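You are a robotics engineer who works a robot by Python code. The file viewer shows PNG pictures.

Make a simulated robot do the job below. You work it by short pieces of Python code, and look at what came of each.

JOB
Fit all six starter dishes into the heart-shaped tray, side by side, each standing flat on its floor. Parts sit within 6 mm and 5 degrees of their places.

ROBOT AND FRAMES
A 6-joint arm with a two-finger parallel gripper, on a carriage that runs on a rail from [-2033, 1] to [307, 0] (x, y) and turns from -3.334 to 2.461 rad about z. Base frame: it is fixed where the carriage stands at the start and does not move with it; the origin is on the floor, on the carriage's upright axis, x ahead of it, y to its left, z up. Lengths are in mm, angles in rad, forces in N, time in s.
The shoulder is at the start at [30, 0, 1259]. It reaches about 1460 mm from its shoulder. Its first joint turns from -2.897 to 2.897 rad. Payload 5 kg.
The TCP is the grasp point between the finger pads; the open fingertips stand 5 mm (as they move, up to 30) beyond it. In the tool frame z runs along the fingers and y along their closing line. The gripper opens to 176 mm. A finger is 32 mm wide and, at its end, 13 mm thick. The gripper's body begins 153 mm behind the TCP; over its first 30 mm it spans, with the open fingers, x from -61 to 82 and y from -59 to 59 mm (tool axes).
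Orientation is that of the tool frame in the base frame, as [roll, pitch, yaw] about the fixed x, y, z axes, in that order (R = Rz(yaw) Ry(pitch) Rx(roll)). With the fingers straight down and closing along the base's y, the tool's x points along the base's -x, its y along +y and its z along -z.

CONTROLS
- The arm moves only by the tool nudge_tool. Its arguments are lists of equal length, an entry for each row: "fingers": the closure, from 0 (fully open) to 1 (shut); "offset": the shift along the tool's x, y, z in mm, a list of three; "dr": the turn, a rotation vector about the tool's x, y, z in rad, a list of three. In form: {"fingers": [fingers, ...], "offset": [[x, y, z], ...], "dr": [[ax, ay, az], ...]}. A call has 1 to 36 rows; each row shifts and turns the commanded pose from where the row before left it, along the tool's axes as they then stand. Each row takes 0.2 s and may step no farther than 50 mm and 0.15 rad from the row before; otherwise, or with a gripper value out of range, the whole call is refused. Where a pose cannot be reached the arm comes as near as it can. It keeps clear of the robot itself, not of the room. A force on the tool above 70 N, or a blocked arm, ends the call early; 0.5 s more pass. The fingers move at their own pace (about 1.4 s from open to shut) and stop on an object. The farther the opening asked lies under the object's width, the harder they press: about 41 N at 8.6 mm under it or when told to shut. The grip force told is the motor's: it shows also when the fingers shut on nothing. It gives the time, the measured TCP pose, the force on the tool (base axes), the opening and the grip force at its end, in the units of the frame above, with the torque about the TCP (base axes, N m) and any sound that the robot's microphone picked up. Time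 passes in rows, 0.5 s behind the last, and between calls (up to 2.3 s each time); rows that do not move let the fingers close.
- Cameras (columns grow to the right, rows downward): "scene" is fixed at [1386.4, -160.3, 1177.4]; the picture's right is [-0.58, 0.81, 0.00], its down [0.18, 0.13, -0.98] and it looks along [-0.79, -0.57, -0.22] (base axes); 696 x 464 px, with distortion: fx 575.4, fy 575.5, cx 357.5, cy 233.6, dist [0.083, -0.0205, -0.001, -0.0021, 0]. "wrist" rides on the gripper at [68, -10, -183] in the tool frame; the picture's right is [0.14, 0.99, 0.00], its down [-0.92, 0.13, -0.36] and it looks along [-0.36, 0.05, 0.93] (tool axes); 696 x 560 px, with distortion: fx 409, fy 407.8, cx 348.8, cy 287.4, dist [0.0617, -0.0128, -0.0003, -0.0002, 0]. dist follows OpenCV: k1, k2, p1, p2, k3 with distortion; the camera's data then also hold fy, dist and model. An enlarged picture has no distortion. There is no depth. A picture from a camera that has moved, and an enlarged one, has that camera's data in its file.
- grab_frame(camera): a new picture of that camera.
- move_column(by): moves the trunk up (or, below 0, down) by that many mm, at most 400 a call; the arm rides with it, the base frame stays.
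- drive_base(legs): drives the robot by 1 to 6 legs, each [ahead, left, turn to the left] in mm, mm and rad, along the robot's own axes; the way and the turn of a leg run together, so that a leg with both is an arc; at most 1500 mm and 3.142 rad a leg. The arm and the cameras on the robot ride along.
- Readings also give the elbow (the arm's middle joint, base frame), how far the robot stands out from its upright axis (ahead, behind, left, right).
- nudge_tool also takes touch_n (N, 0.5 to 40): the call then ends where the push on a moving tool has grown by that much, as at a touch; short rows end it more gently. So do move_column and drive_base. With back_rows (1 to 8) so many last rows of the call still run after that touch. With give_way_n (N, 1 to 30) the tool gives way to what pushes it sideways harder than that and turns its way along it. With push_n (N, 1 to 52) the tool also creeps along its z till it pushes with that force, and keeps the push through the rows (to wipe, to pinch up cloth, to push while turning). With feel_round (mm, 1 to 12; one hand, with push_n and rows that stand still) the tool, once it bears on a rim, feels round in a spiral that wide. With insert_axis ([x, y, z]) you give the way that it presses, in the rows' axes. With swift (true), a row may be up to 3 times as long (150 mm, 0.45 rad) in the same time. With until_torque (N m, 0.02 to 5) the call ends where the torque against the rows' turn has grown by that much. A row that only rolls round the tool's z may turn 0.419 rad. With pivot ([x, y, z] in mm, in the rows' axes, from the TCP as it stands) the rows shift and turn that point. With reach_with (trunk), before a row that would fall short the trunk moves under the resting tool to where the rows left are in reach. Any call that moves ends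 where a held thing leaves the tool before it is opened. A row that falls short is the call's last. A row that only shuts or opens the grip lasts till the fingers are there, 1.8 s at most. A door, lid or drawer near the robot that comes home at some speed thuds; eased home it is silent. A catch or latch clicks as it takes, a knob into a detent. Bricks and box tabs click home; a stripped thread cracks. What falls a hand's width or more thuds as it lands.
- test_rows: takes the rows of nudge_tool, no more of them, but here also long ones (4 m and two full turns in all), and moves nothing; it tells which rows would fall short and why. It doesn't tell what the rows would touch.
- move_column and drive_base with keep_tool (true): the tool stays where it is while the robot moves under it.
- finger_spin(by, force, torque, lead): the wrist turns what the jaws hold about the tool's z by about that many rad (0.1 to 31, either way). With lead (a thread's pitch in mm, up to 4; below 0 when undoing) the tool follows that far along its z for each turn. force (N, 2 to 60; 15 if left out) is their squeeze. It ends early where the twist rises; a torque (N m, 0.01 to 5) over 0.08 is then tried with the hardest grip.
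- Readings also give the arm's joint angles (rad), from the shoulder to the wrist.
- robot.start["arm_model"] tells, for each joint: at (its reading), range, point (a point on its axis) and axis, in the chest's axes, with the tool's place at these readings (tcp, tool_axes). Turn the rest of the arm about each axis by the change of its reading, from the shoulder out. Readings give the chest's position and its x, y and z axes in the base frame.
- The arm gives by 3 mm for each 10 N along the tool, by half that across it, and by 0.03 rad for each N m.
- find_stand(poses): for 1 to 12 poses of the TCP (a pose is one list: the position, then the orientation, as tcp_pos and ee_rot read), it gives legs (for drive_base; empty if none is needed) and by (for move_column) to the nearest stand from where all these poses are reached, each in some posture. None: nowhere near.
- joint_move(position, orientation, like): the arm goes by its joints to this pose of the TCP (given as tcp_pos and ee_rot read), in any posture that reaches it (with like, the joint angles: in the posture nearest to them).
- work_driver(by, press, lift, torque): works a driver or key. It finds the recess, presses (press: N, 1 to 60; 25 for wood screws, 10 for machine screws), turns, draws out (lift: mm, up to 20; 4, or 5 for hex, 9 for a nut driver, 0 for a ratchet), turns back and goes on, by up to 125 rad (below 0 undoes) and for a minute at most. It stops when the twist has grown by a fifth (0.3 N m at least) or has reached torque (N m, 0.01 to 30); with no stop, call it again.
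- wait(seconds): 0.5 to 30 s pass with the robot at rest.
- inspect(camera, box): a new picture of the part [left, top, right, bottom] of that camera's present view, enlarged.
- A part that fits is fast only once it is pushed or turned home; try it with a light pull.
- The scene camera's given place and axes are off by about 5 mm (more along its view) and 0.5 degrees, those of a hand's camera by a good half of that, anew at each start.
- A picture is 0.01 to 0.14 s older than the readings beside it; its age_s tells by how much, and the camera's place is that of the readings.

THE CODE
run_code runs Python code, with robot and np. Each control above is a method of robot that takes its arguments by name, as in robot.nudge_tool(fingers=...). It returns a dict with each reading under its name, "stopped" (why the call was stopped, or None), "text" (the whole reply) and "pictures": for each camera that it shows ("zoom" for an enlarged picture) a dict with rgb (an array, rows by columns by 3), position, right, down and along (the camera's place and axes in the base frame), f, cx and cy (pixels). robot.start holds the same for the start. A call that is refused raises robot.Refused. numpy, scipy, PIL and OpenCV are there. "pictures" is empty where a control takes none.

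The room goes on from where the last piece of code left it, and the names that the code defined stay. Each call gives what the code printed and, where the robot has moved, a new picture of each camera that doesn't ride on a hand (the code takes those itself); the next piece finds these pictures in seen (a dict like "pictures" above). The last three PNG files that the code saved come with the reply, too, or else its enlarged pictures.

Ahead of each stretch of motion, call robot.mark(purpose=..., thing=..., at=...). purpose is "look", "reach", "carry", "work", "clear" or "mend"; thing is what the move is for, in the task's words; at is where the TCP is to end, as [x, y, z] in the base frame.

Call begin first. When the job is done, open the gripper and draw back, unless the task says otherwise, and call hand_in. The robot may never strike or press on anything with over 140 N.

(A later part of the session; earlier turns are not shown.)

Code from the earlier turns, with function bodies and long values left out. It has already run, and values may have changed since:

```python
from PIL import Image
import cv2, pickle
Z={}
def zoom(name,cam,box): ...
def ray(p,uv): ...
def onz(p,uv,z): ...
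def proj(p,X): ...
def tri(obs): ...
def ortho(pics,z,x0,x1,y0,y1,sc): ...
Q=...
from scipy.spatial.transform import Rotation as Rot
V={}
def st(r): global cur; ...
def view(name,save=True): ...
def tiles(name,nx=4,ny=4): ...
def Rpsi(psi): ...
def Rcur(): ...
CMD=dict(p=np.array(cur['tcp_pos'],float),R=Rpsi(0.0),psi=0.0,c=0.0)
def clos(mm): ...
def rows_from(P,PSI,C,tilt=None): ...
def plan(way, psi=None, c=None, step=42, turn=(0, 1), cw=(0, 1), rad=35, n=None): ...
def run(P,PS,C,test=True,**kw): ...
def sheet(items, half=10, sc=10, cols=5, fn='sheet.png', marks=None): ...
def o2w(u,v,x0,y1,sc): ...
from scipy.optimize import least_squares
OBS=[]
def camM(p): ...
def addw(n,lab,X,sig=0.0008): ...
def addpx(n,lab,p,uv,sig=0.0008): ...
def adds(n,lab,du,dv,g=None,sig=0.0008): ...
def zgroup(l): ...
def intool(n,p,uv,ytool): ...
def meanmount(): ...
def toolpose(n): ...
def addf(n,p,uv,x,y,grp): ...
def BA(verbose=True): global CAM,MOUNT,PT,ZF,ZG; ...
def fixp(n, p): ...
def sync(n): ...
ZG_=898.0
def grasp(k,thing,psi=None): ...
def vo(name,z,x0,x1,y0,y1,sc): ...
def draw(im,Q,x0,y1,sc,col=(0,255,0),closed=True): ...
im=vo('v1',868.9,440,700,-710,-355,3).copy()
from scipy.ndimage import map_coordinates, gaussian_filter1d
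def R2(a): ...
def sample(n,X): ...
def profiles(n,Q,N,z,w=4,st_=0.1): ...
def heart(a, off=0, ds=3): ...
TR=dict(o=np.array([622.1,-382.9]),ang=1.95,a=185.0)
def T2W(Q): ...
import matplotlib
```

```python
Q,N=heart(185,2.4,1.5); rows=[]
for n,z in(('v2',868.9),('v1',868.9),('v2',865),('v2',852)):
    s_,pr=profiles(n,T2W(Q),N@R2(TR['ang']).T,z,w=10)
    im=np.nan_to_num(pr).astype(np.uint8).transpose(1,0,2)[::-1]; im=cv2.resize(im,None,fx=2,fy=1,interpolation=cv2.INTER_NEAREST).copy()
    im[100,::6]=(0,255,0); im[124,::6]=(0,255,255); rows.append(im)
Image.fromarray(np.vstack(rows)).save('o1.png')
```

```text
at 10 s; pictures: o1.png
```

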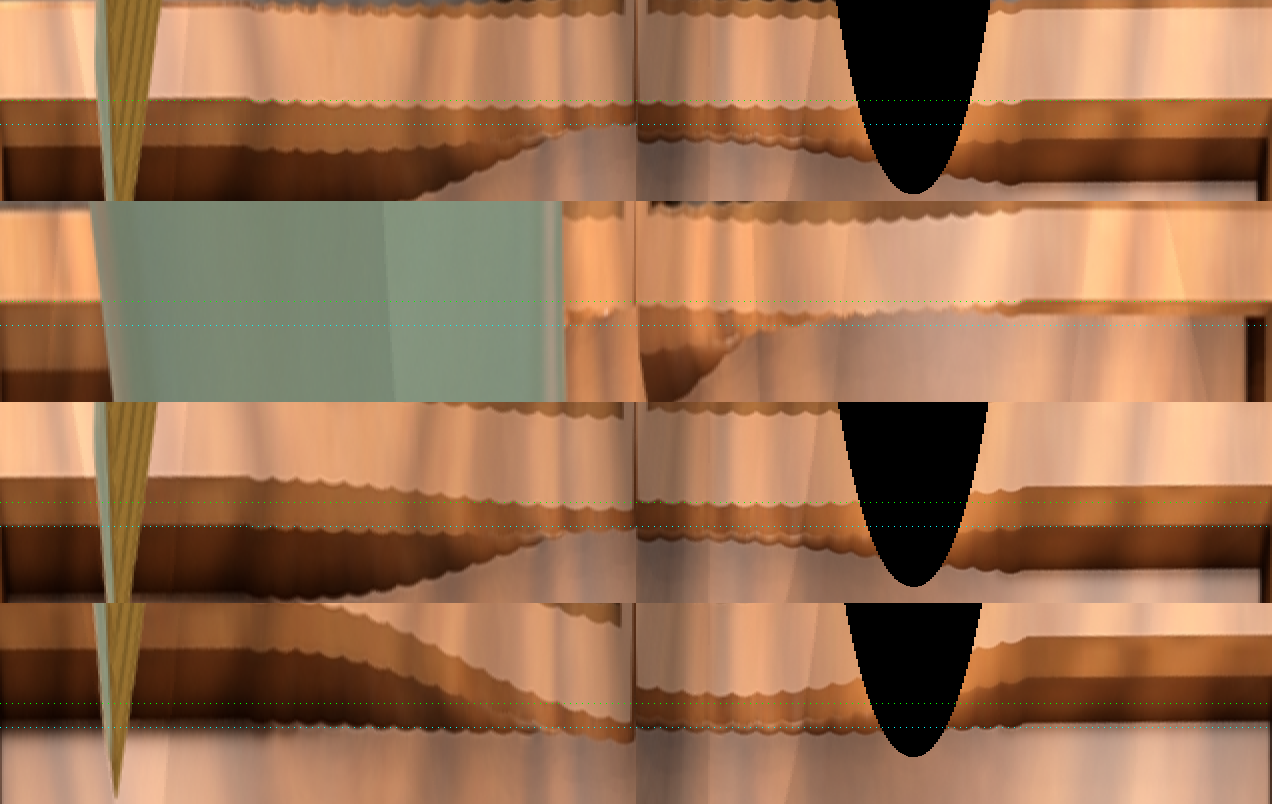

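```python
ZR=ZG['rim']
def sdist(P,a=185.2):
    # distance inside the heart wall (tray frame), for points near the wall
    P=np.atleast_2d(P); x=np.abs(P[:,0]); y=P[:,1]
    u=(x-y)/2**.5; v=(-x-y)/2**.5
    return np.where(u<=a,v,a/2-0.35-np.hypot(u-a,v-a/2))
def arcs():
    A={}
    A['pink']=onz(fixp('v1',V['v1']['full']),proj(V['v1']['full'],[[*o2w(u,v,170,-340,3),860] for u,v in[(350,684),(390,716),(425,758),(451,805),(467,850)]]),ZR)[:,:2]
    A['teal']=onz(fixp('s0',Z['s_teal']),[(440,353),(350,346),(270,328),(190,298),(130,260),(88,207),(77,165),(85,125),(111,85)],ZR)[:,:2]
    A['white']=onz(fixp('s0',Z['s_white']),[(480,173),(400,172),(240,194),(190,212),(168,230)],ZR+0.7)[:,:2]
    A['yellow']=onz(fixp('s0',Z['s_yellow']),[(280,192),(160,205),(90,218)],ZR+0.7)[:,:2]
    return A
ARC=arcs()
CN=dict(red=['r1','r2','r3','r4'],pink=['pA','pB','pC','pD'],white=['w1','w2','w3'],yellow=['y1','y2','y3'],blue=['b1','b2','b3','b4'],teal=['t1','t2','t3'])
KN=dict(red='kr',pink='kp',white='kw',yellow='ky',blue='kb',teal='kt')
own={l:k for k in CN for l in CN[k]}
# dish frame: origin at the knob, axes as the base's when the dish stood at the start
LOC={l:PT[l][:2]-PT[KN[own[l]]][:2] for l in own}
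ARCL={k:ARC[k]-PT[KN[k]][:2] for k in ARC}
names=list(CN)
init=dict(red=(30,-95,11),pink=(45,-205,-140),white=(110,-205,94),yellow=(-65,-110,-93),blue=(-50,-200,-55),teal=(-120,-225,-17))
pairs=[('y1','r1','r2'),('y2','r1','r2'),('b3','r1','r2'),('r1','b2','b3'),('pA','b2','b3'),('pD','b2','b3'),('b2','pA','pD'),
 ('pA','r1','r4'),('pB','r1','r4'),('w1','r1','r4'),('w3','r1','r4'),('w1','pB','pC'),('w2','pB','pC'),
 ('b3','y2','y3'),('b4','y2','y3'),('t2','y2','y3'),('t3','y2','y3'),('t1','b1','b4'),('t2','b1','b4')]
wall=['r2','r3','r4','pC','pD','w2','w3','y1','y3','b1','b2','t1','t3']
def solve_tiling(verbose=True):
    global PLACE
    def f(x):
        T=lambda k,Q:np.asarray(Q)@R2(x[3*names.index(k)+2]).T+x[3*names.index(k):3*names.index(k)+2]
        W={l:T(own[l],LOC[l]) for l in own}; r=[]
        for p_,a,b in pairs:
            e=W[b]-W[a]; nrm=np.array([-e[1],e[0]])/np.linalg.norm(e)
            if nrm@(T(own[a],[0,0])-W[a])>0: nrm=-nrm
            r.append(nrm@(W[p_]-W[a])-x[18])
        for l in wall: r.append(sdist(W[l])[0]-x[19])
        for k in ARCL: r+=list(0.35*(sdist(T(k,ARCL[k]))-x[19]))
        return np.array(r)
    sol=least_squares(f,np.r_[np.ravel([init[k] for k in names]),2,2],loss='soft_l1',f_scale=0.5); x=sol.x
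    PLACE={k:x[3*i:3*i+3] for i,k in enumerate(names)}
    if verbose:
        np.set_printoptions(precision=2); print('gaps',x[18:]); r=f(x)
        print([(p_[0],round(float(e),1)) for p_,e in zip(pairs,r)]); print([(l,round(float(e),1)) for l,e in zip(wall,r[len(pairs):])]); print(r[len(pairs)+len(wall):]/0.35)
        for k in names: print(k,PLACE[k],'world',T2W(PLACE[k][:2]),'turn %.2f'%(PLACE[k][2]+TR['ang']))
        np.set_printoptions(precision=1)
solve_tiling()
def outline(k):
    L=lambda *a:[LOC[l] for l in a]
    return np.array(dict(red=lambda:L('r1','r2','r3','r4'),blue=lambda:L('b1','b2','b3','b4'),
      pink=lambda:L('pA','pB','pC')+list(ARCL['pink'])+L('pD'),white=lambda:L('w1','w2')+list(ARCL['white'])+L('w3'),
      teal=lambda:L('t1','t2','t3')+list(ARCL['teal']),yellow=lambda:L('y3','y2','y1')+list(ARCL['yellow']))[k]())
def placed(k): return T2W(outline(k)@R2(PLACE[k][2]).T+PLACE[k][:2])
im=vo('v2',865,440,800,-710,-355,3).copy()
for k,col in zip(names,[(255,0,0),(255,0,255),(90,90,90),(150,130,0),(0,0,255),(0,130,130)]):
    draw(im,placed(k),440,-355,3,col); c=T2W(PLACE[k][:2]); cv2.circle(im,(int((c[0]-440)*3),int((-355-c[1])*3)),27,col,1)
Image.fromarray(im).save('o1.png')
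```

```text
gaps [-20.25  14.14]
[('y1', -0.1), ('y2', 0.3), ('b3', 20.7), ('r1', 1.5), ('pA', 1.3), ('pD', -4.9), ('b2', 47.5), ('pA', -20.2), ('pB', -0.4), ('w1', -0.7), ('w3', 2.5), ('w1', -1.5), ('w2', 32.8), ('b3', -0.2), ('b4', 89.6), ('t2', 0.3), ('t3', -3.8), ('t1', -0.5), ('t2', -134.6)]
[('r2', -6.8), ('r3', -5.1), ('r4', 3.2), ('pC', -0.9), ('pD', 122.3), ('w2', -2.1), ('w3', -2.6), ('y1', 3.8), ('y3', 0.2), ('b1', 0.1), ('b2', 21.9), ('t1', -43.5), ('t3', -0.2)]
[ -4.29  -7.68 -11.32 153.21 137.26  19.47  37.52  54.36  68.18  54.23  29.14   9.75  -8.54 -27.22   0.46   6.03  10.91   6.52   1.8   -3.67  -4.38  -3.91]
red [ 22.72 -98.35   8.84] world [ 648.15 -480.42] turn 10.79
pink [  19.84 -193.69 -157.45] world [ 648.52 -575.8 ] turn -155.50
white [  87.29 -191.53   90.68] world [ 715.86 -571.35] turn 92.63
yellow [ -58.85 -112.68  -97.49] world [ 567.12 -497.51] turn -95.54
blue [  -8.9  -186.95  -77.19] world [ 619.57 -570.05] turn -75.24
teal [-108.99 -220.59   23.88] world [ 520.68 -607.07] turn 25.83
at 10 s; pictures: o1.png
```

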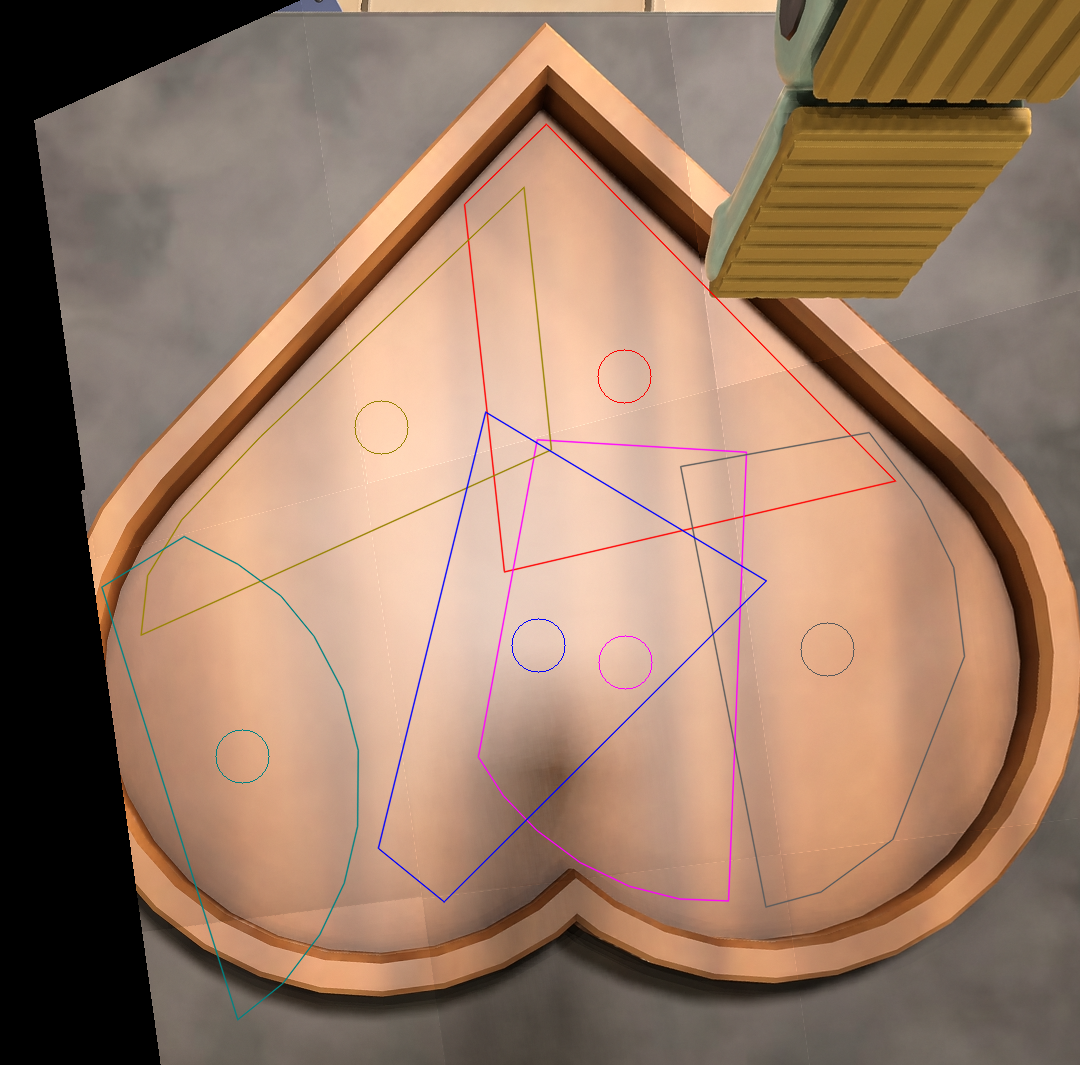

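```python
init.update(blue=(-70,-180,-127),teal=(-70,-255,-88))
pairs=[('y1','r1','r2'),('y2','r1','r2'),('b3','r1','r2'),('r1','b3','b4'),('pA','b3','b4'),('b4','pA','pD'),('t2','pA','pD'),('t3','pA','pD'),
 ('pA','r1','r4'),('pB','r1','r4'),('w1','r1','r4'),('w3','r1','r4'),('w1','pB','pC'),('w2','pB','pC'),
 ('b3','y2','y3'),('b2','y2','y3'),('t1','b1','b4'),('t2','b1','b4')]
solve_tiling()
COL=dict(zip(names,[(255,0,0),(255,0,255),(90,90,90),(150,130,0),(0,0,255),(0,130,130)]))
im=vo('v2',865,440,800,-710,-355,3).copy()
for k in names:
    draw(im,placed(k),440,-355,3,COL[k]); c=T2W(PLACE[k][:2]); cv2.circle(im,(int((c[0]-440)*3),int((-355-c[1])*3)),27,COL[k],1)
Image.fromarray(im).save('o1.png')
```

```text
gaps [0.11 4.25]
[('y1', 0.1), ('y2', -1.6), ('b3', 1.4), ('r1', -0.0), ('pA', 2.7), ('b4', -0.1), ('t2', 0.2), ('t3', -1.2), ('pA', -4.5), ('pB', -5.0), ('w1', 0.1), ('w3', 1.5), ('w1', -0.2), ('w2', -5.4), ('b3', 0.1), ('b2', 0.1), ('t1', 0.7), ('t2', -0.2)]
[('r2', 2.2), ('r3', -3.2), ('r4', 0.1), ('pC', -0.4), ('pD', 176.1), ('w2', -4.9), ('w3', -1.5), ('y1', 0.2), ('y3', 2.9), ('b1', 0.5), ('b2', 0.6), ('t1', 0.4), ('t3', -0.1)]
[-0.24  0.19  0.65  0.77  0.39 -3.97 -4.14 -3.32 -2.5  -1.54 -0.26  0.13  0.36  0.21 -6.78 -6.56 -2.72 -2.08 -0.75 -1.45 -0.99 -1.06]
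red [ 29.78 -90.24  10.27] world [ 654.94 -472.07] turn 12.22
pink [  40.37 -213.03 -139.15] world [ 669.69 -594.43] turn -137.20
white [ 110.58 -199.33   93.75] world [ 739.4  -578.36] turn 95.70
yellow [ -69.83 -110.74  -94.73] world [ 556.08 -495.95] turn -92.78
blue [ -65.46 -181.57 -126.31] world [ 562.86 -566.6 ] turn -124.36
teal [ -71.88 -247.52  -87.48] world [ 558.69 -632.72] turn -85.53
at 10 s; pictures: o1.png
```

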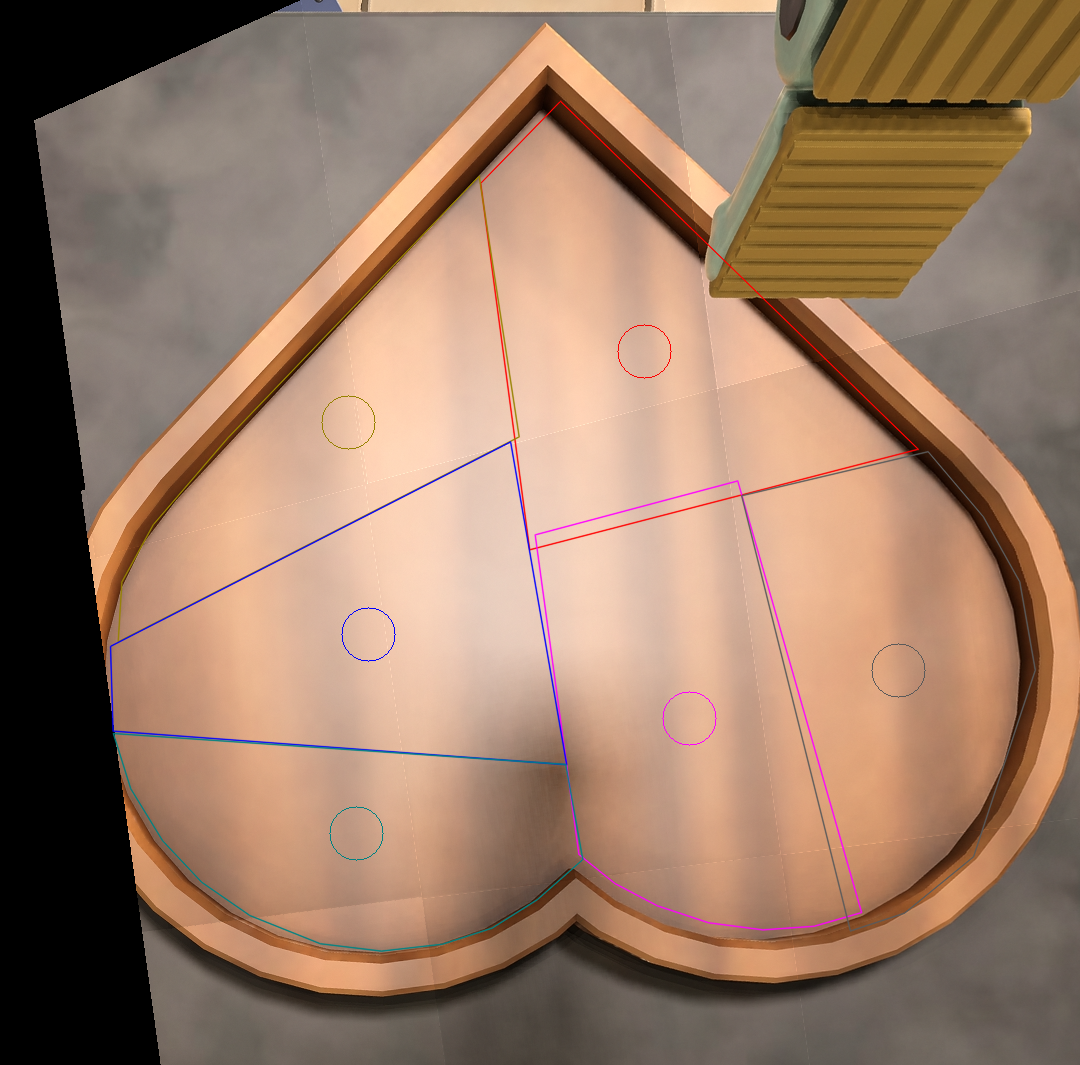

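```python
def sdist(P,a=185.2):
    P=np.atleast_2d(P); x=np.abs(P[:,0]); y=P[:,1]
    u=(x-y)/2**.5; v=(-x-y)/2**.5
    return np.where((u<=a)&(v<a/2),v,a/2-0.35-np.hypot(u-a,v-a/2))
solve_tiling()
def showplan():
    im=vo('v2',865,440,800,-710,-355,3).copy()
    for k in names:
        draw(im,placed(k),440,-355,3,COL[k]); c=T2W(PLACE[k][:2]); cv2.circle(im,(int((c[0]-440)*3),int((-355-c[1])*3)),27,COL[k],1)
    Image.fromarray(im).save('o1.png')
showplan()
```

```text
gaps [0.75 2.09]
[('y1', -0.4), ('y2', 0.2), ('b3', 0.3), ('r1', 0.0), ('pA', 0.4), ('b4', -0.6), ('t2', 0.3), ('t3', -0.2), ('pA', -0.1), ('pB', 0.1), ('w1', 0.2), ('w3', -0.0), ('w1', 0.0), ('w2', 0.0), ('b3', 0.3), ('b2', -0.7), ('t1', -0.1), ('t2', -0.1)]
[('r2', 0.0), ('r3', -0.1), ('r4', 0.4), ('pC', 0.6), ('pD', -0.6), ('w2', 0.5), ('w3', -0.1), ('y1', 0.1), ('y3', 0.1), ('b1', 0.2), ('b2', 0.1), ('t1', -0.2), ('t3', -0.2)]
[ 0.11 -0.03 -0.09 -0.36 -0.97  0.07 -0.58 -0.27 -0.1   0.19  0.67  0.5   0.27 -0.25 -1.41 -1.47  0.7   0.3   0.73 -2.55 -2.81 -3.52]
red [ 27.01 -86.91  11.25] world [ 652.05 -468.84] turn 13.20
pink [  37.63 -215.48 -138.71] world [ 667.04 -596.98] turn -136.76
white [ 109.36 -194.46   96.17] world [ 738.02 -573.52] turn 98.12
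yellow [ -74.19 -110.87  -95.22] world [ 551.73 -496.23] turn -93.27
blue [ -67.84 -180.93 -127.15] world [ 560.46 -566.04] turn -125.20
teal [ -75.84 -247.05  -88.65] world [ 554.71 -632.39] turn -86.70
at 10 s; pictures: o1.png
```

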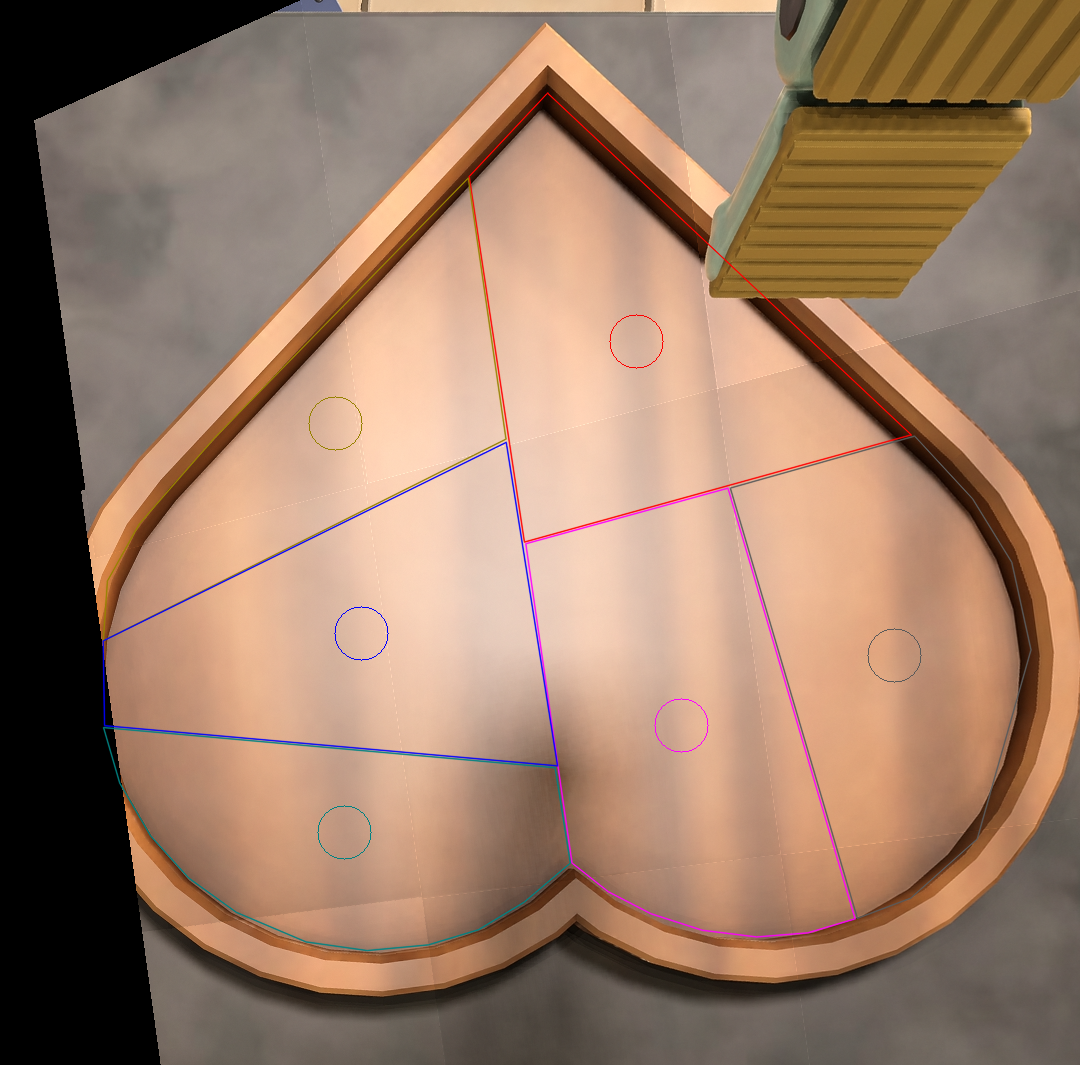

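```python
def solve_tiling(gw=1.3,verbose=True):
    global PLACE
    def f(x):
        T=lambda k,Q:np.asarray(Q)@R2(x[3*names.index(k)+2]).T+x[3*names.index(k):3*names.index(k)+2]
        W={l:T(own[l],LOC[l]) for l in own}; r=[]
        for p_,a,b in pairs:
            e=W[b]-W[a]; nrm=np.array([-e[1],e[0]])/np.linalg.norm(e)
            if nrm@(T(own[a],[0,0])-W[a])>0: nrm=-nrm
            r.append(nrm@(W[p_]-W[a])-x[18])
        for l in wall: r.append(sdist(W[l])[0]-gw)
        for k in ('pink','teal'): r+=list(0.35*(sdist(T(k,ARCL[k]))-gw))
        return np.array(r)
    sol=least_squares(f,np.r_[np.ravel([PLACE[k] for k in names]),2]); x=sol.x
    PLACE={k:x[3*i:3*i+3] for i,k in enumerate(names)}
    if verbose:
        np.set_printoptions(precision=2); print('gap',x[18:]); r=f(x)
        print([(p_[0],round(float(e+x[18]),1)) for p_,e in zip(pairs,r)]); print([(l,round(float(e+gw),1)) for l,e in zip(wall,r[len(pairs):])])
        for k in names: print(k,PLACE[k],'world',T2W(PLACE[k][:2]),'turn %.2f'%(PLACE[k][2]+TR['ang']))
        np.set_printoptions(precision=1)
solve_tiling()
ARCL['yellow']=ARCL['yellow'][:0]
def wallarc(k,l0,l1,n=8):
    # the dish's side along the tray wall, taken from the heart itself
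    Q,_=heart(185.2,-1.65,1.0); Tk=lambda q:np.asarray(q)@R2(PLACE[k][2]).T+PLACE[k][:2]
    i=np.argmin(np.linalg.norm(Q-Tk(LOC[l0]),axis=1)); j=np.argmin(np.linalg.norm(Q-Tk(LOC[l1]),axis=1))
    idx=np.linspace(i,j,n+2)[1:-1].round().astype(int)
    return (Q[idx]-PLACE[k][:2])@R2(PLACE[k][2])
ARCL['yellow']=wallarc('yellow','y1','y3',14); ARCL['white']=wallarc('white','w2','w3',12)
def over(n,z,polys,box,sc,fn='o1.png'):
    im=vo(n,z,*box,sc).copy()
    for Q in polys:
        e=np.roll(Q,-1,0)-Q
        for q,d in zip(Q,e):
            L=np.linalg.norm(d)
            for t in np.arange(0,L,2.5):
                w_=q+d*t/L; cv2.circle(im,(int(round((w_[0]-box[0])*sc)),int(round((box[3]-w_[1])*sc))),1 if t else 2,(0,255,0),-1 if t else 1)
    Image.fromarray(im).save(fn)
k=PT['ky'][:2]
over('v4',ZR,[outline('yellow')+k],(865,1050,-825,-670),6)
sheet([('v4',l,*PT[l]) for l in('y1','y2','y3','t1')],cols=4)
print(toolpose('v4'))
```

```text
gap [1.89]
[('y1', 1.3), ('y2', 2.1), ('b3', 2.1), ('r1', 1.9), ('pA', 2.3), ('b4', 1.4), ('t2', 2.0), ('t3', 1.7), ('pA', 1.9), ('pB', 2.1), ('w1', 2.3), ('w3', 1.9), ('w1', 1.8), ('w2', 1.9), ('b3', 2.2), ('b2', 1.4), ('t1', 1.7), ('t2', 1.8)]
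[('r2', 2.0), ('r3', 1.1), ('r4', 1.8), ('pC', 1.9), ('pD', 0.8), ('w2', 1.7), ('w3', 1.2), ('y1', 1.2), ('y3', 0.9), ('b1', 1.5), ('b2', 1.4), ('t1', 1.2), ('t3', 1.3)]
red [ 27.47 -86.24  11.18] world [ 652.49 -468.16] turn 13.13
pink [  38.04 -216.13 -138.77] world [ 667.47 -597.61] turn -136.82
white [ 110.88 -194.91   96.15] world [ 739.55 -573.92] turn 98.10
yellow [ -74.93 -109.61  -95.45] world [ 550.94 -495.  ] turn -93.50
blue [ -68.61 -180.95 -127.32] world [ 559.69 -566.08] turn -125.37
teal [ -76.46 -248.21  -88.84] world [ 554.13 -633.57] turn -86.89
(array([ 959.7, -739.1,  898.6]), array([[-1., -0.,  0.],
       [-0.,  1.,  0.],
       [-0.,  0., -1.]]))
at 10 s; pictures: o1.png, sheet.png
```

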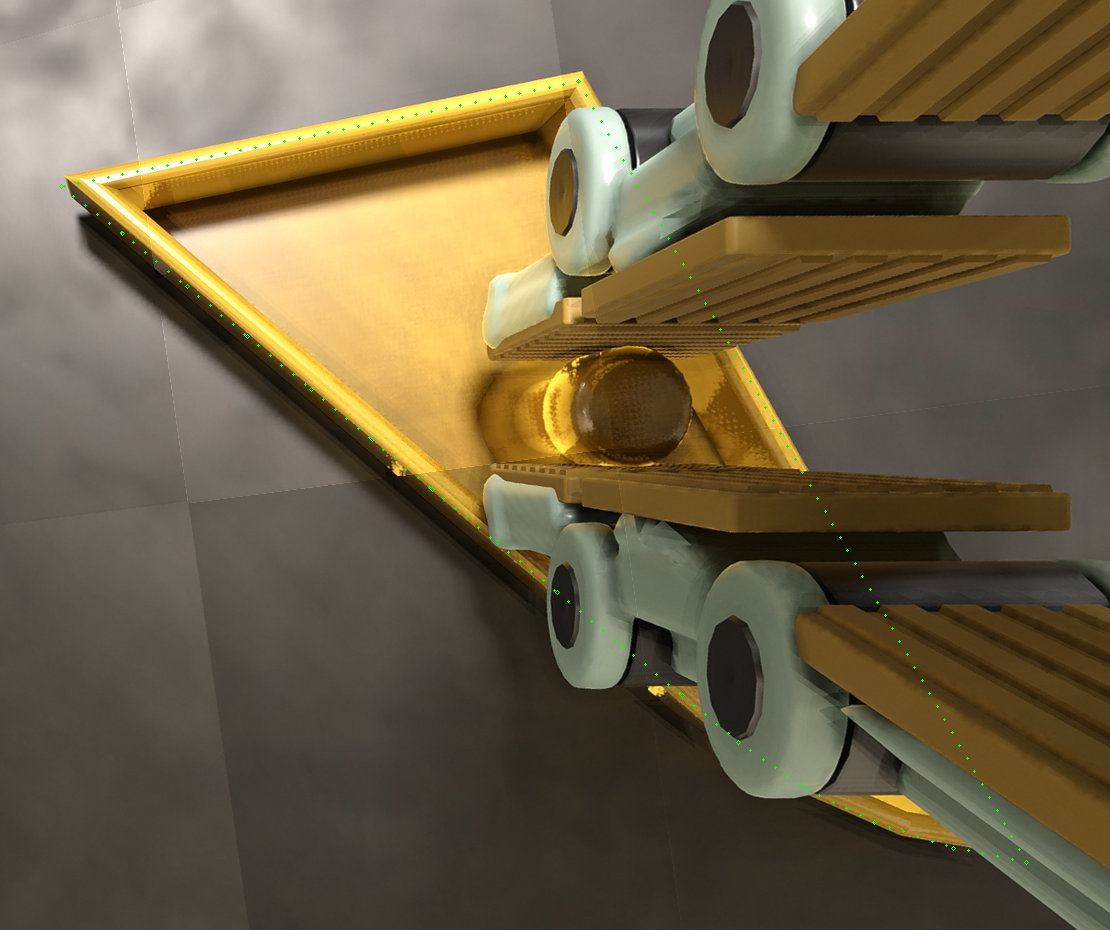

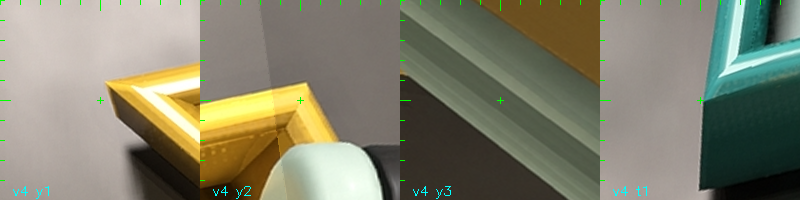

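```python
def rigid(A,B):
    A=np.array(A,float);B=np.array(B,float); a=A-A.mean(0); b=B-B.mean(0)
    ang=np.degrees(np.arctan2((a[:,0]*b[:,1]-a[:,1]*b[:,0]).sum(),(a*b).sum())); t=B.mean(0)-R2(ang)@A.mean(0)
    return t,ang,np.linalg.norm(A@R2(ang).T+t-B,axis=1)
HAND={}
def psi_of(R,near):
    ps=np.degrees(np.arctan2(-R[1,0],-R[0,0])); return ps+360*np.round((near-ps)/360)
def sethand(k,n,t2,ang):
    t,R=toolpose(n)
    Rd=Rot.from_euler('z',ang,degrees=True).as_matrix()
    HAND.update(k=k,n=n,R=R.T@Rd,t=R.T@(np.r_[t2,ZR]-t),zg=t[2])
    print('in hand',HAND['t'],'dish turn at grasp %.2f'%ang)
def target(k,near,dxy=(0,0),dang=0):
    # tool x,y and psi that put the held dish on its place
    want=PLACE[k][2]+TR['ang']+dang
    Rd=Rpsi(0)@HAND['R']; a0=np.degrees(np.arctan2(Rd[1,0],Rd[0,0]))
    ps=want-a0; ps+=360*np.round((near-ps)/360)
    return T2W(PLACE[k][:2])+dxy-(Rpsi(ps)@HAND['t'])[:2],ps
t2,ang,e=rigid([LOC['y1'],LOC['y2']],[PT['y1'][:2]+[.5,1.9],PT['y2'][:2]+[.7,1.7]]); print(t2,ang,e)
sethand('yellow','v4',t2,ang)
sync('v4')
xy,ps=target('yellow',-93); print(xy,ps)
p0=CMD['p']
robot.mark(purpose='carry',thing='yellow starter dish',at=[xy[0],xy[1],914])
P,PS,C=plan([[p0[0],p0[1],975],[xy[0],xy[1],975],[xy[0],xy[1],941]],psi=ps,turn=(0.12,0.9),rad=40)
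print(np.c_[P,PS])
r=run(P,PS,C)
view('v5'); tiles('v5')
```

```text
[ 960.1 -738.8] -0.15342627874906983 [0.1 0.1]
in hand [-0.3  0.2 38. ] dish turn at grasp -0.15
sync [0.2 1.5 0.5] dpsi 0.22 tilt mrad [2.3 2.4]
[ 550.8 -494.7] -93.10463396782606
[[ 959.8 -739.   910.4    0.2]
 [ 959.7 -739.   939.2    0.2]
 [ 945.2 -730.3  970.3   -2. ]
 [ 913.8 -711.5  975.    -9.9]
 [ 881.8 -692.4  975.   -17.9]
 [ 849.8 -673.3  975.   -25.8]
 [ 817.7 -654.2  975.   -33.7]
 [ 785.7 -635.   975.   -41.6]
 [ 753.7 -615.9  975.   -49.6]
 [ 721.7 -596.8  975.   -57.5]
 [ 689.6 -577.7  975.   -65.4]
 [ 657.6 -558.5  975.   -73.4]
 [ 625.6 -539.4  975.   -81.3]
 [ 593.6 -520.3  975.   -89.2]
 [ 561.8 -501.3  971.8  -93.1]
 [ 550.8 -494.7  951.2  -93.1]
 [ 550.8 -494.7  941.   -93.1]]
t 12.2 stopped stopped in row 8: the held thing left the tool; the commanded pose is now the measured one pos [850.6, -676.2, 975.5] rot [-3.139, 0.017, 2.688] F [-0.4, 1.2, 0.5] T [-0.11, -0.12, -0.02] open 0.0 31.1 q [0.915, 0.86, 0.0, 1.614, 0.01, 0.653, -0.469]
time_s: 12.2
tcp_pos: [850.6, -676.2, 975.5]
ee_rot: [-3.139, 0.017, 2.688]
ft_force: [-0.4, 1.2, 0.5]
torque: [-0.11, -0.12, -0.02]
opening: 0.0
gripper_force: 31.1
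joint angles: [0.915, 0.86, 0.0, 1.614, 0.01, 0.653, -0.469]
elbow: [646.7, -413.8, 1648.2]
joints allow a turn about the tool's z of: [3.491, -2.443]
trunk travel left (down, up): [-226.0, 124.0]
robot x, y, heading: [301.1, 2.5, -0.004]
stands out: [617.0, 2563.0, 340.0, 744.0]
chest position: [298.6, 1.9, 1259.5]
chest axes: [[1.0, -0.0012, 0.0008], [0.0012, 1.0, -0.0006], [-0.0008, 0.0006, 1.0]]
stopped in row 8: the held thing left the tool; the commanded pose is now the measured one
17 rows; cmd [ 959.8 -739.   898.5] 0.2204222956672289 meas-cmd [-109.2   62.8   77. ]
at 12 s; pictures: scene, v5.png
```

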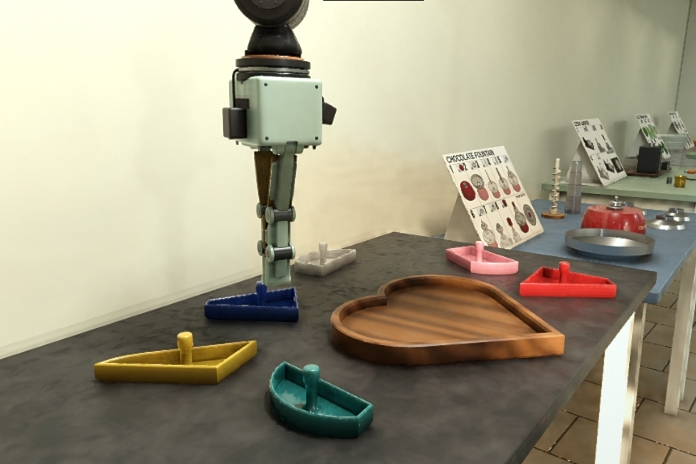

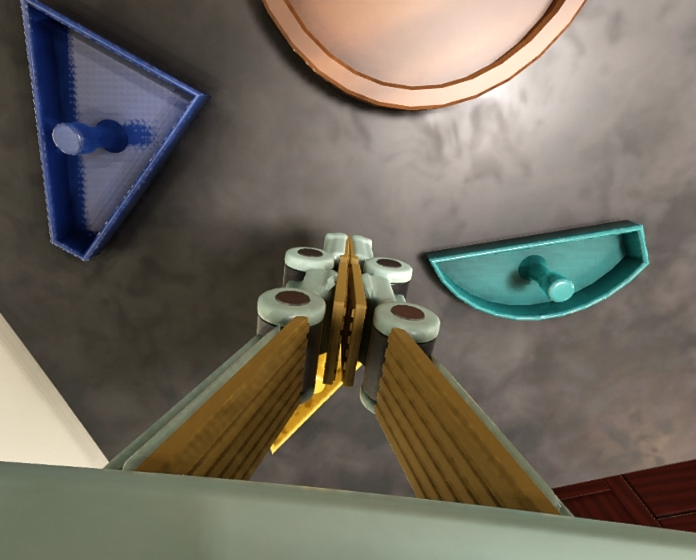

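```python
print(C, CMD['c'])
p=zoom('s5','scene',[85,300,265,420])
im=p['rgb'].copy()
uv=proj(fixp('s0',p),np.c_[outline('yellow')+t2,np.full(len(outline('yellow')),ZR)])
for q in uv: cv2.circle(im,tuple(np.round(q).astype(int)),2,(255,0,0),-1)
Image.fromarray(im).save('o1.png')
t,R=toolpose('v4'); 
# the grip, seen in the v4 tiles, as a virtual enlarged picture
def virt(n,box,sc):
    v=V[n]; p=v['full']; us=np.arange(box[0],box[2],1/sc); vs=np.arange(box[1],box[3],1/sc); U,Vv=np.meshgrid(us,vs)
    q=fixp(n,p); q.pop('dist'); X=q['position']+200*ray(q,np.c_[U.ravel(),Vv.ravel()])
    return np.nan_to_num(sample(n,X)).reshape(U.shape+(3,)).astype(np.uint8)
Image.fromarray(np.hstack([virt('v4',(280,210,420,400),4),virt('v5',(280,210,420,400),4)])).save('o2.png')
sheet([('v5',l,*PT[l]) for l in('b1','b2','b3','b4','t1','t2','t3','y3')],cols=4)
```

```text
[1. 1. 1. 1. 1. 1. 1. 1. 1. 1. 1. 1. 1. 1. 1. 1. 1.] 1.0
s5 3.85 times; it has an f, cx and cy of its own (460, 696, 3) 2217.9 1038.6 -251.5
at 12 s; pictures: o1.png, o2.png, sheet.png
```

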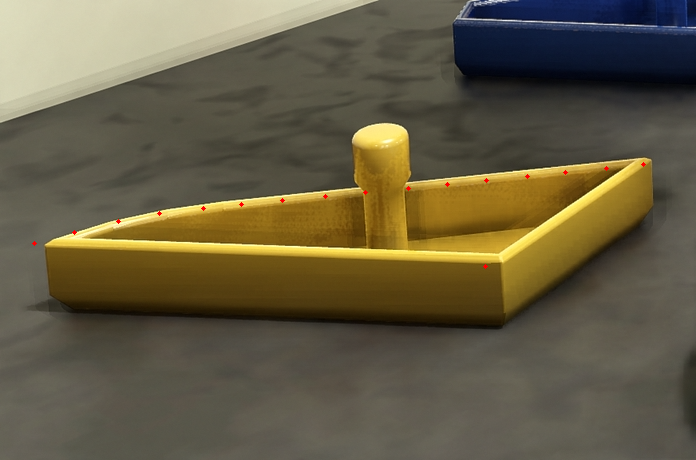

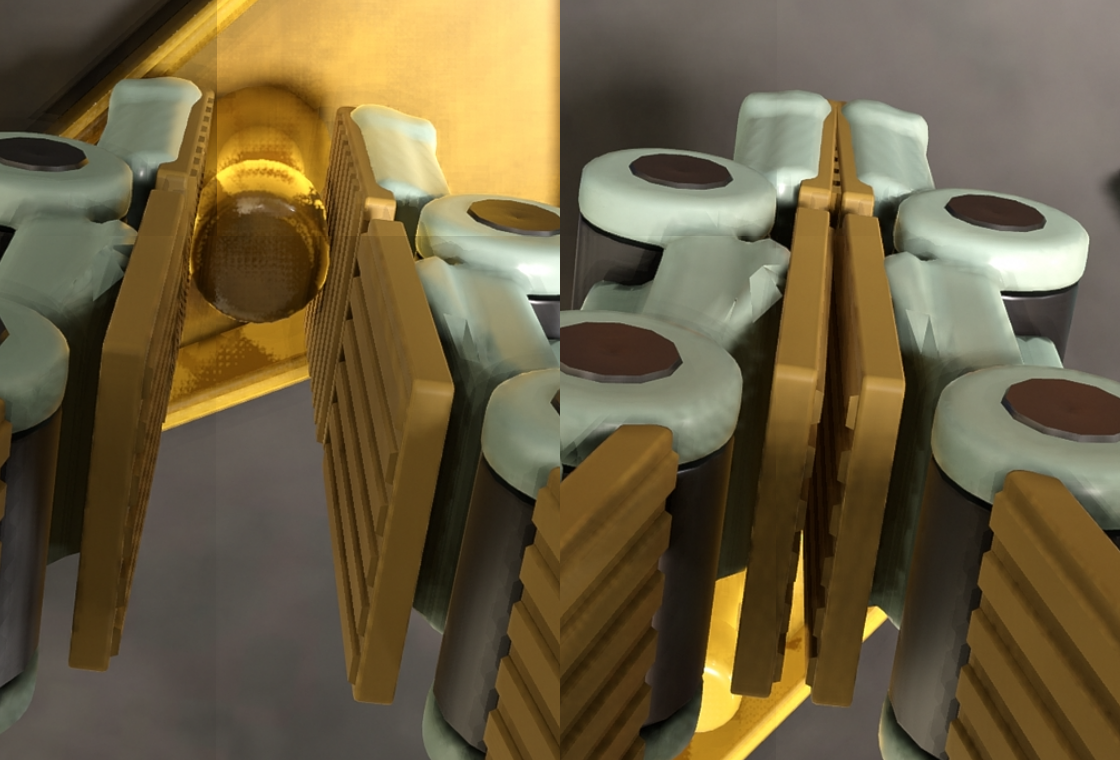

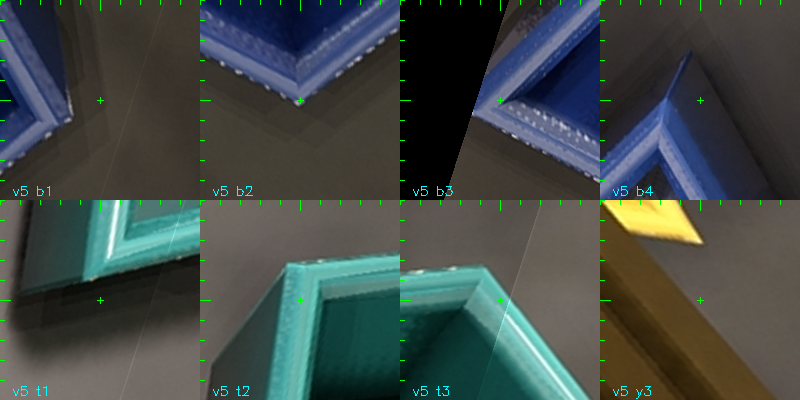

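```python
q=fixp('s0',Z['s5'])
B=onz(q,[(652,161),(503,262),(46,245)],ZR)[:,:2]
t2,ang,e=rigid([LOC['y1'],LOC['y2'],LOC['y3']],B); print(t2,ang,e, onz(q,(381,138),ZG['knob']))
view('v5b',False); tiles('v5b')
print(V['v5']['full']['position'],V['v5b']['full']['position'],V['v5']['full']['age_s'],V['v5b']['full']['age_s'])
np.set_printoptions(precision=4);print(V['v5']['full']['along'],V['v5b']['full']['along'],V['v5']['zooms'][-1]['along'],V['v5']['full']['right'],V['v5b']['full']['right']);np.set_printoptions(precision=1)
sheet([('v5b',l,*PT[l]) for l in('b1','b2','b3','b4','t1','t2','t3','y3')],cols=4)
```

```text
[ 956.9 -736.1] 1.3843885634325976 [0.5 0.6 0.2] [[ 957.3 -735.9  888.8]]
[ 781.9 -651.7 1156.1] [ 781.9 -651.7 1156.1] 0.09 0.09
[ 0.3595 -0.1202 -0.9253] [ 0.3595 -0.1202 -0.9253] [ 0.3595 -0.1202 -0.9253] [ 0.3093  0.951  -0.0033] [ 0.3093  0.951  -0.0033]
at 12 s; pictures: sheet.png
```

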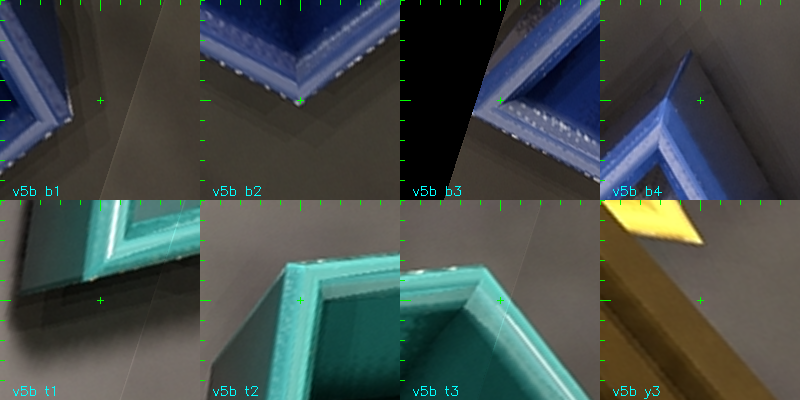

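```python
def addsf(n,lab,X,du,dv,sig=0.0008):
    p=fixp(n,V[n]['full']); c=camM(p).T@(np.array(X,float)+[du/10,-dv/10,0]-p['position']); return (n,lab,c[:2]/c[2],sig)
new=[addsf('v5',l,PT[l],du,dv) for l,du,dv in[('b1',-28,21),('b2',-2,5),('b3',-29,13),('b4',-34,-2),('t1',-17,-19),('t2',-14,-36),('t3',-13,-33)]]
OBS+=new; PT_old=dict(PT)
BA()
for l in PT: print(l,PT[l]-PT_old[l],end='; ')
print()
sync('v5'); CMD['c']=1.0
robot.mark(purpose='mend',thing='yellow starter dish',at=[957,-736,894])
P,PS,C=plan([[945,-729,970],[957,-736,940]],c=clos(44),cw=(0,0.5),rad=25)
r=run(P,PS,C)
view('v6'); tiles('v6')
```

```text
mount [ 1.7  1.  -1.1 -0.2  2.9  1.2] sd [0.4 0.5 1.  1.5 1.4 1.1] z {'knob': 888.8, 'rim': 860.6, 'ttop': 869.0} tips [29.2  5.1]
s0 [ 0.3  1.3  1.1  0.2 -0.2 -3.4]
v0 [ 0.1  0.5 -0.2 -1.2  0.1 -0.3]
v1 [-0.3 -0.3 -0.3  0.2 -0.3  0.1]
v2 [ 0.3 -0.6  0.3  1.6  0.4 -0.3]
v3 [ 0.3 -0.  -0.3  0.1  0.5  0. ]
v5 [-0.1  0.8  3.8 -0.5 -0.4  1.1]
rms 0.4706993145603009 fingers [-1.3  0.1 -0.4 -0.1 -0.2  0.6  0.4  0.1  0.6 -1.2]
bad ('v2', 'b1') [-1.3 -2. ]
Tno [-0.3  0.2  0.1]; Tnoo [-0.3  0.2  0.1]; Tnot [-0.3  0.2  0.1]; Ttin [-0.4  0.   0.1]; b1 [-1.  0.  0.]; b2 [1.6 1.5 0. ]; b3 [ 0.4  0.1 -0.1]; b4 [-0.6  0.4  0. ]; kb [-0.1  0.4  0. ]; kp [0.  0.1 0. ]; kr [-0.1 -0.   0. ]; kt [-0.5  0.4  0. ]; kw [0.3 0.4 0. ]; ky [-0.4  0.5  0. ]; pA [0.  0.1 0. ]; pB [0.1 0.1 0. ]; pC [-0.  0.  0.]; pD [-0.   0.1  0. ]; r1 [-0.  0.  0.]; r2 [-0.1 -0.1  0. ]; r3 [-0.1 -0.1  0. ]; r4 [-0.1  0.   0. ]; t1 [-0.5  0.5 -0. ]; t2 [-0.5  0.5  0. ]; t3 [-0.7  0.2  0. ]; w1 [-0.1  0.2  0. ]; w2 [0.3 0.3 0. ]; w3 [-0.   0.3  0. ]; y1 [-0.4  0.4  0. ]; y2 [-0.5  0.4  0. ]; y3 [-0.3  0.6  0. ]; 
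sync [-109.5   64.    76.2] dpsi -26.17 tilt mrad [14.8 -8.5]
t 14.5 stopped None pos [959.0, -736.5, 940.9] rot [-3.139, 0.007, 2.688] F [-0.2, 0.4, 0.0] T [-0.02, 0.0, -0.01] open 44.0 0.0 q [0.862, 1.038, 0.0, 1.251, -0.002, 0.846, -0.408]
6 rows; cmd [ 957. -736.  940.] -25.94908237306335 meas-cmd [ 2.  -0.5  0.9]
at 15 s; pictures: scene, v6.png
```

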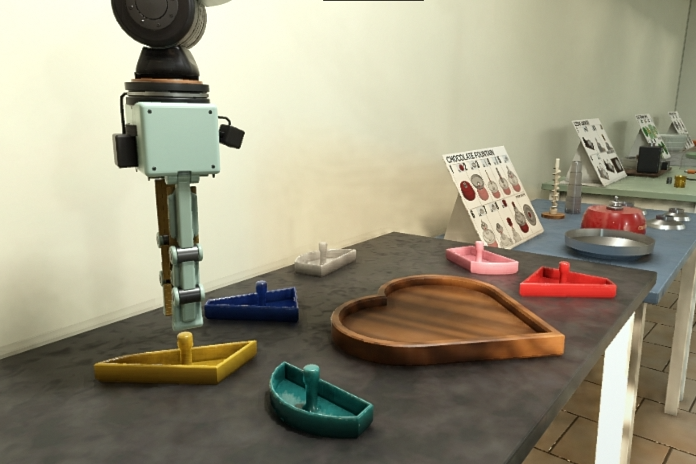

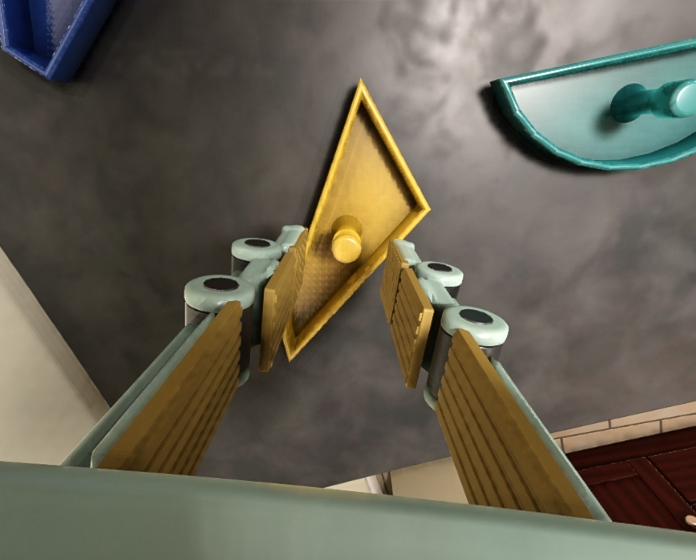

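```python
def zgroup(l):
    if '_' in l and l.endswith('T'): return 'knobT' if l[0]=='k' else 'rimT'
    if l[0]=='k': return 'knob'
    if l in('Ttin','Tnot','Tnoo'): return 'ttop'
    if l[0]=='T': return None
    return 'rim'
G2={l+'_b':np.r_[R2(ang)@LOC[l]+t2,ZR] for l in('y1','y2','y3')}; G2['ky_b']=np.r_[t2,ZG['knob']]
for l in('b1','b2','t1'): G2[l]=PT[l]
sheet([('v6',l,*G2[l]) for l in G2]+[('v5','kb',*PT['kb']),('v5','kt',*PT['kt']),('v3','kt',*PT['kt'])],half=12,cols=5)
```

```text
at 15 s; pictures: sheet.png
```

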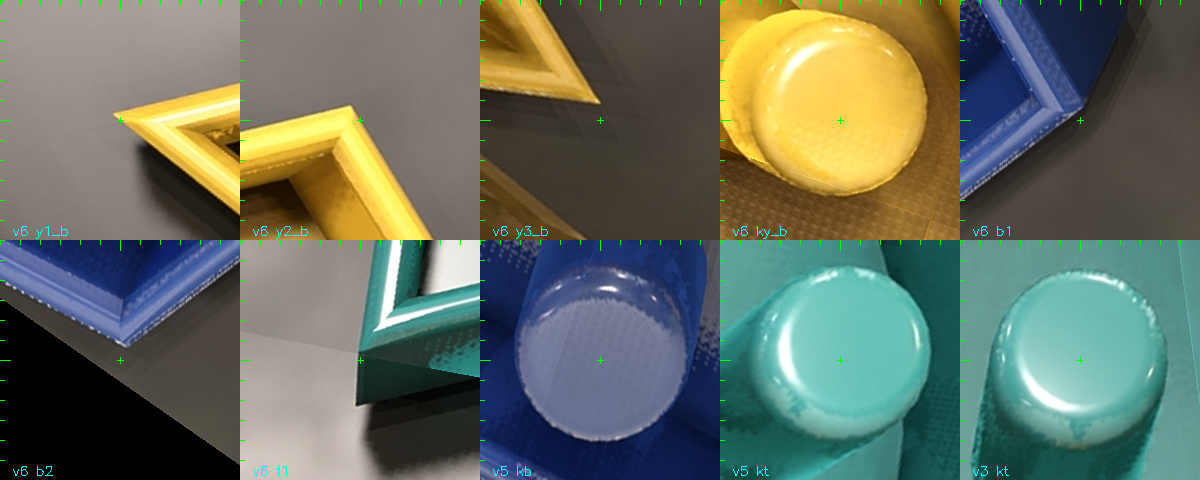

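```python
new=[addsf('v6',l,G2[l],du,dv) for l,du,dv in[('y1_b',-7,-5),('y2_b',-9,-14),('y3_b',1,-16),('ky_b',0,-12),('b1',4,-13),('b2',3,-14),('t1',0,-7)]]
new+=[addsf('v5','kb',PT['kb'],3,-4,.001),addsf('v5','kt',PT['kt'],4,-6,.001)]
OBS+=new
for l,uv in[('y1_b',(652,161)),('y2_b',(503,262)),('y3_b',(46,245)),('ky_b',(381,138))]: addpx('s0',l,Z['s5'],uv)
def sync(n):
    t,R=toolpose(n); Rr=Rot.from_euler('xyz',V[n]['rot']).as_matrix()
    R=Rot.from_matrix([R,Rr]).mean([3,1]).as_matrix()
    ps=psi_of(R,CMD['psi'])
    print('sync',t-CMD['p'],'dpsi %.2f'%(ps-CMD['psi']),'tilt mrad',R[:2,2]*1000)
    CMD.update(p=t,R=R,psi=ps)
sync('v6'); ZG_=894.7
k=G2['ky_b'][:2]+[0,1.2]
tgt=np.array([k[0],k[1],ZG_]); robot.mark(purpose='mend',thing='yellow starter dish',at=tgt.tolist())
P,PS,C=plan([[k[0],k[1],ZG_+28],tgt],step=20,rad=15)
P=np.r_[P,[tgt],[tgt]]; PS=np.r_[PS,PS[-1],PS[-1]]; C=np.r_[C,1,1]
r=run(P,PS,C); print(r['text'])
view('v7'); tiles('v7')
zoom('s7','scene',[90,280,270,400])
```

```text
sync [0.2 0.6 1.2] dpsi -0.05 tilt mrad [ 2.3 -5.6]
t 16.6 stopped None pos [958.1, -735.3, 895.0] rot [3.138, -0.005, 2.687] F [-0.1, 0.6, 0.8] T [-0.02, -0.02, 0.02] open 17.5 40.4 q [0.862, 1.093, 0.0, 1.236, 0.0, 0.817, -0.408]
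6 rows; cmd [ 956.9 -734.9  894.7] -25.995319608647595 meas-cmd [ 1.2 -0.4  0.3]
time_s: 16.6
tcp_pos: [958.1, -735.3, 895.0]
ee_rot: [3.138, -0.005, 2.687]
ft_force: [-0.1, 0.6, 0.8]
mean force: [-0.41, 0.63, 0.89]
torque: [-0.02, -0.02, 0.02]
opening: 17.5
gripper_force: 40.4
joint angles: [0.862, 1.093, 0.0, 1.236, 0.0, 0.817, -0.408]
elbow: [715.8, -456.4, 1520.3]
joints allow a turn about the tool's z of: [3.316, -2.618]
trunk travel left (down, up): [-226.0, 124.0]
robot x, y, heading: [300.7, 2.4, -0.004]
stands out: [732.0, 2562.0, 339.0, 809.0]
chest position: [299.0, 0.6, 1259.5]
chest axes: [[1.0, -0.0015, 0.0], [0.0015, 1.0, 0.0], [0.0, 0.0, 1.0]]
s7 3.85 times; it has an f, cx and cy of its own (460, 696, 3) 2216.4 1020.1 -175.9
at 17 s; pictures: scene, v7.png, s7.png
```

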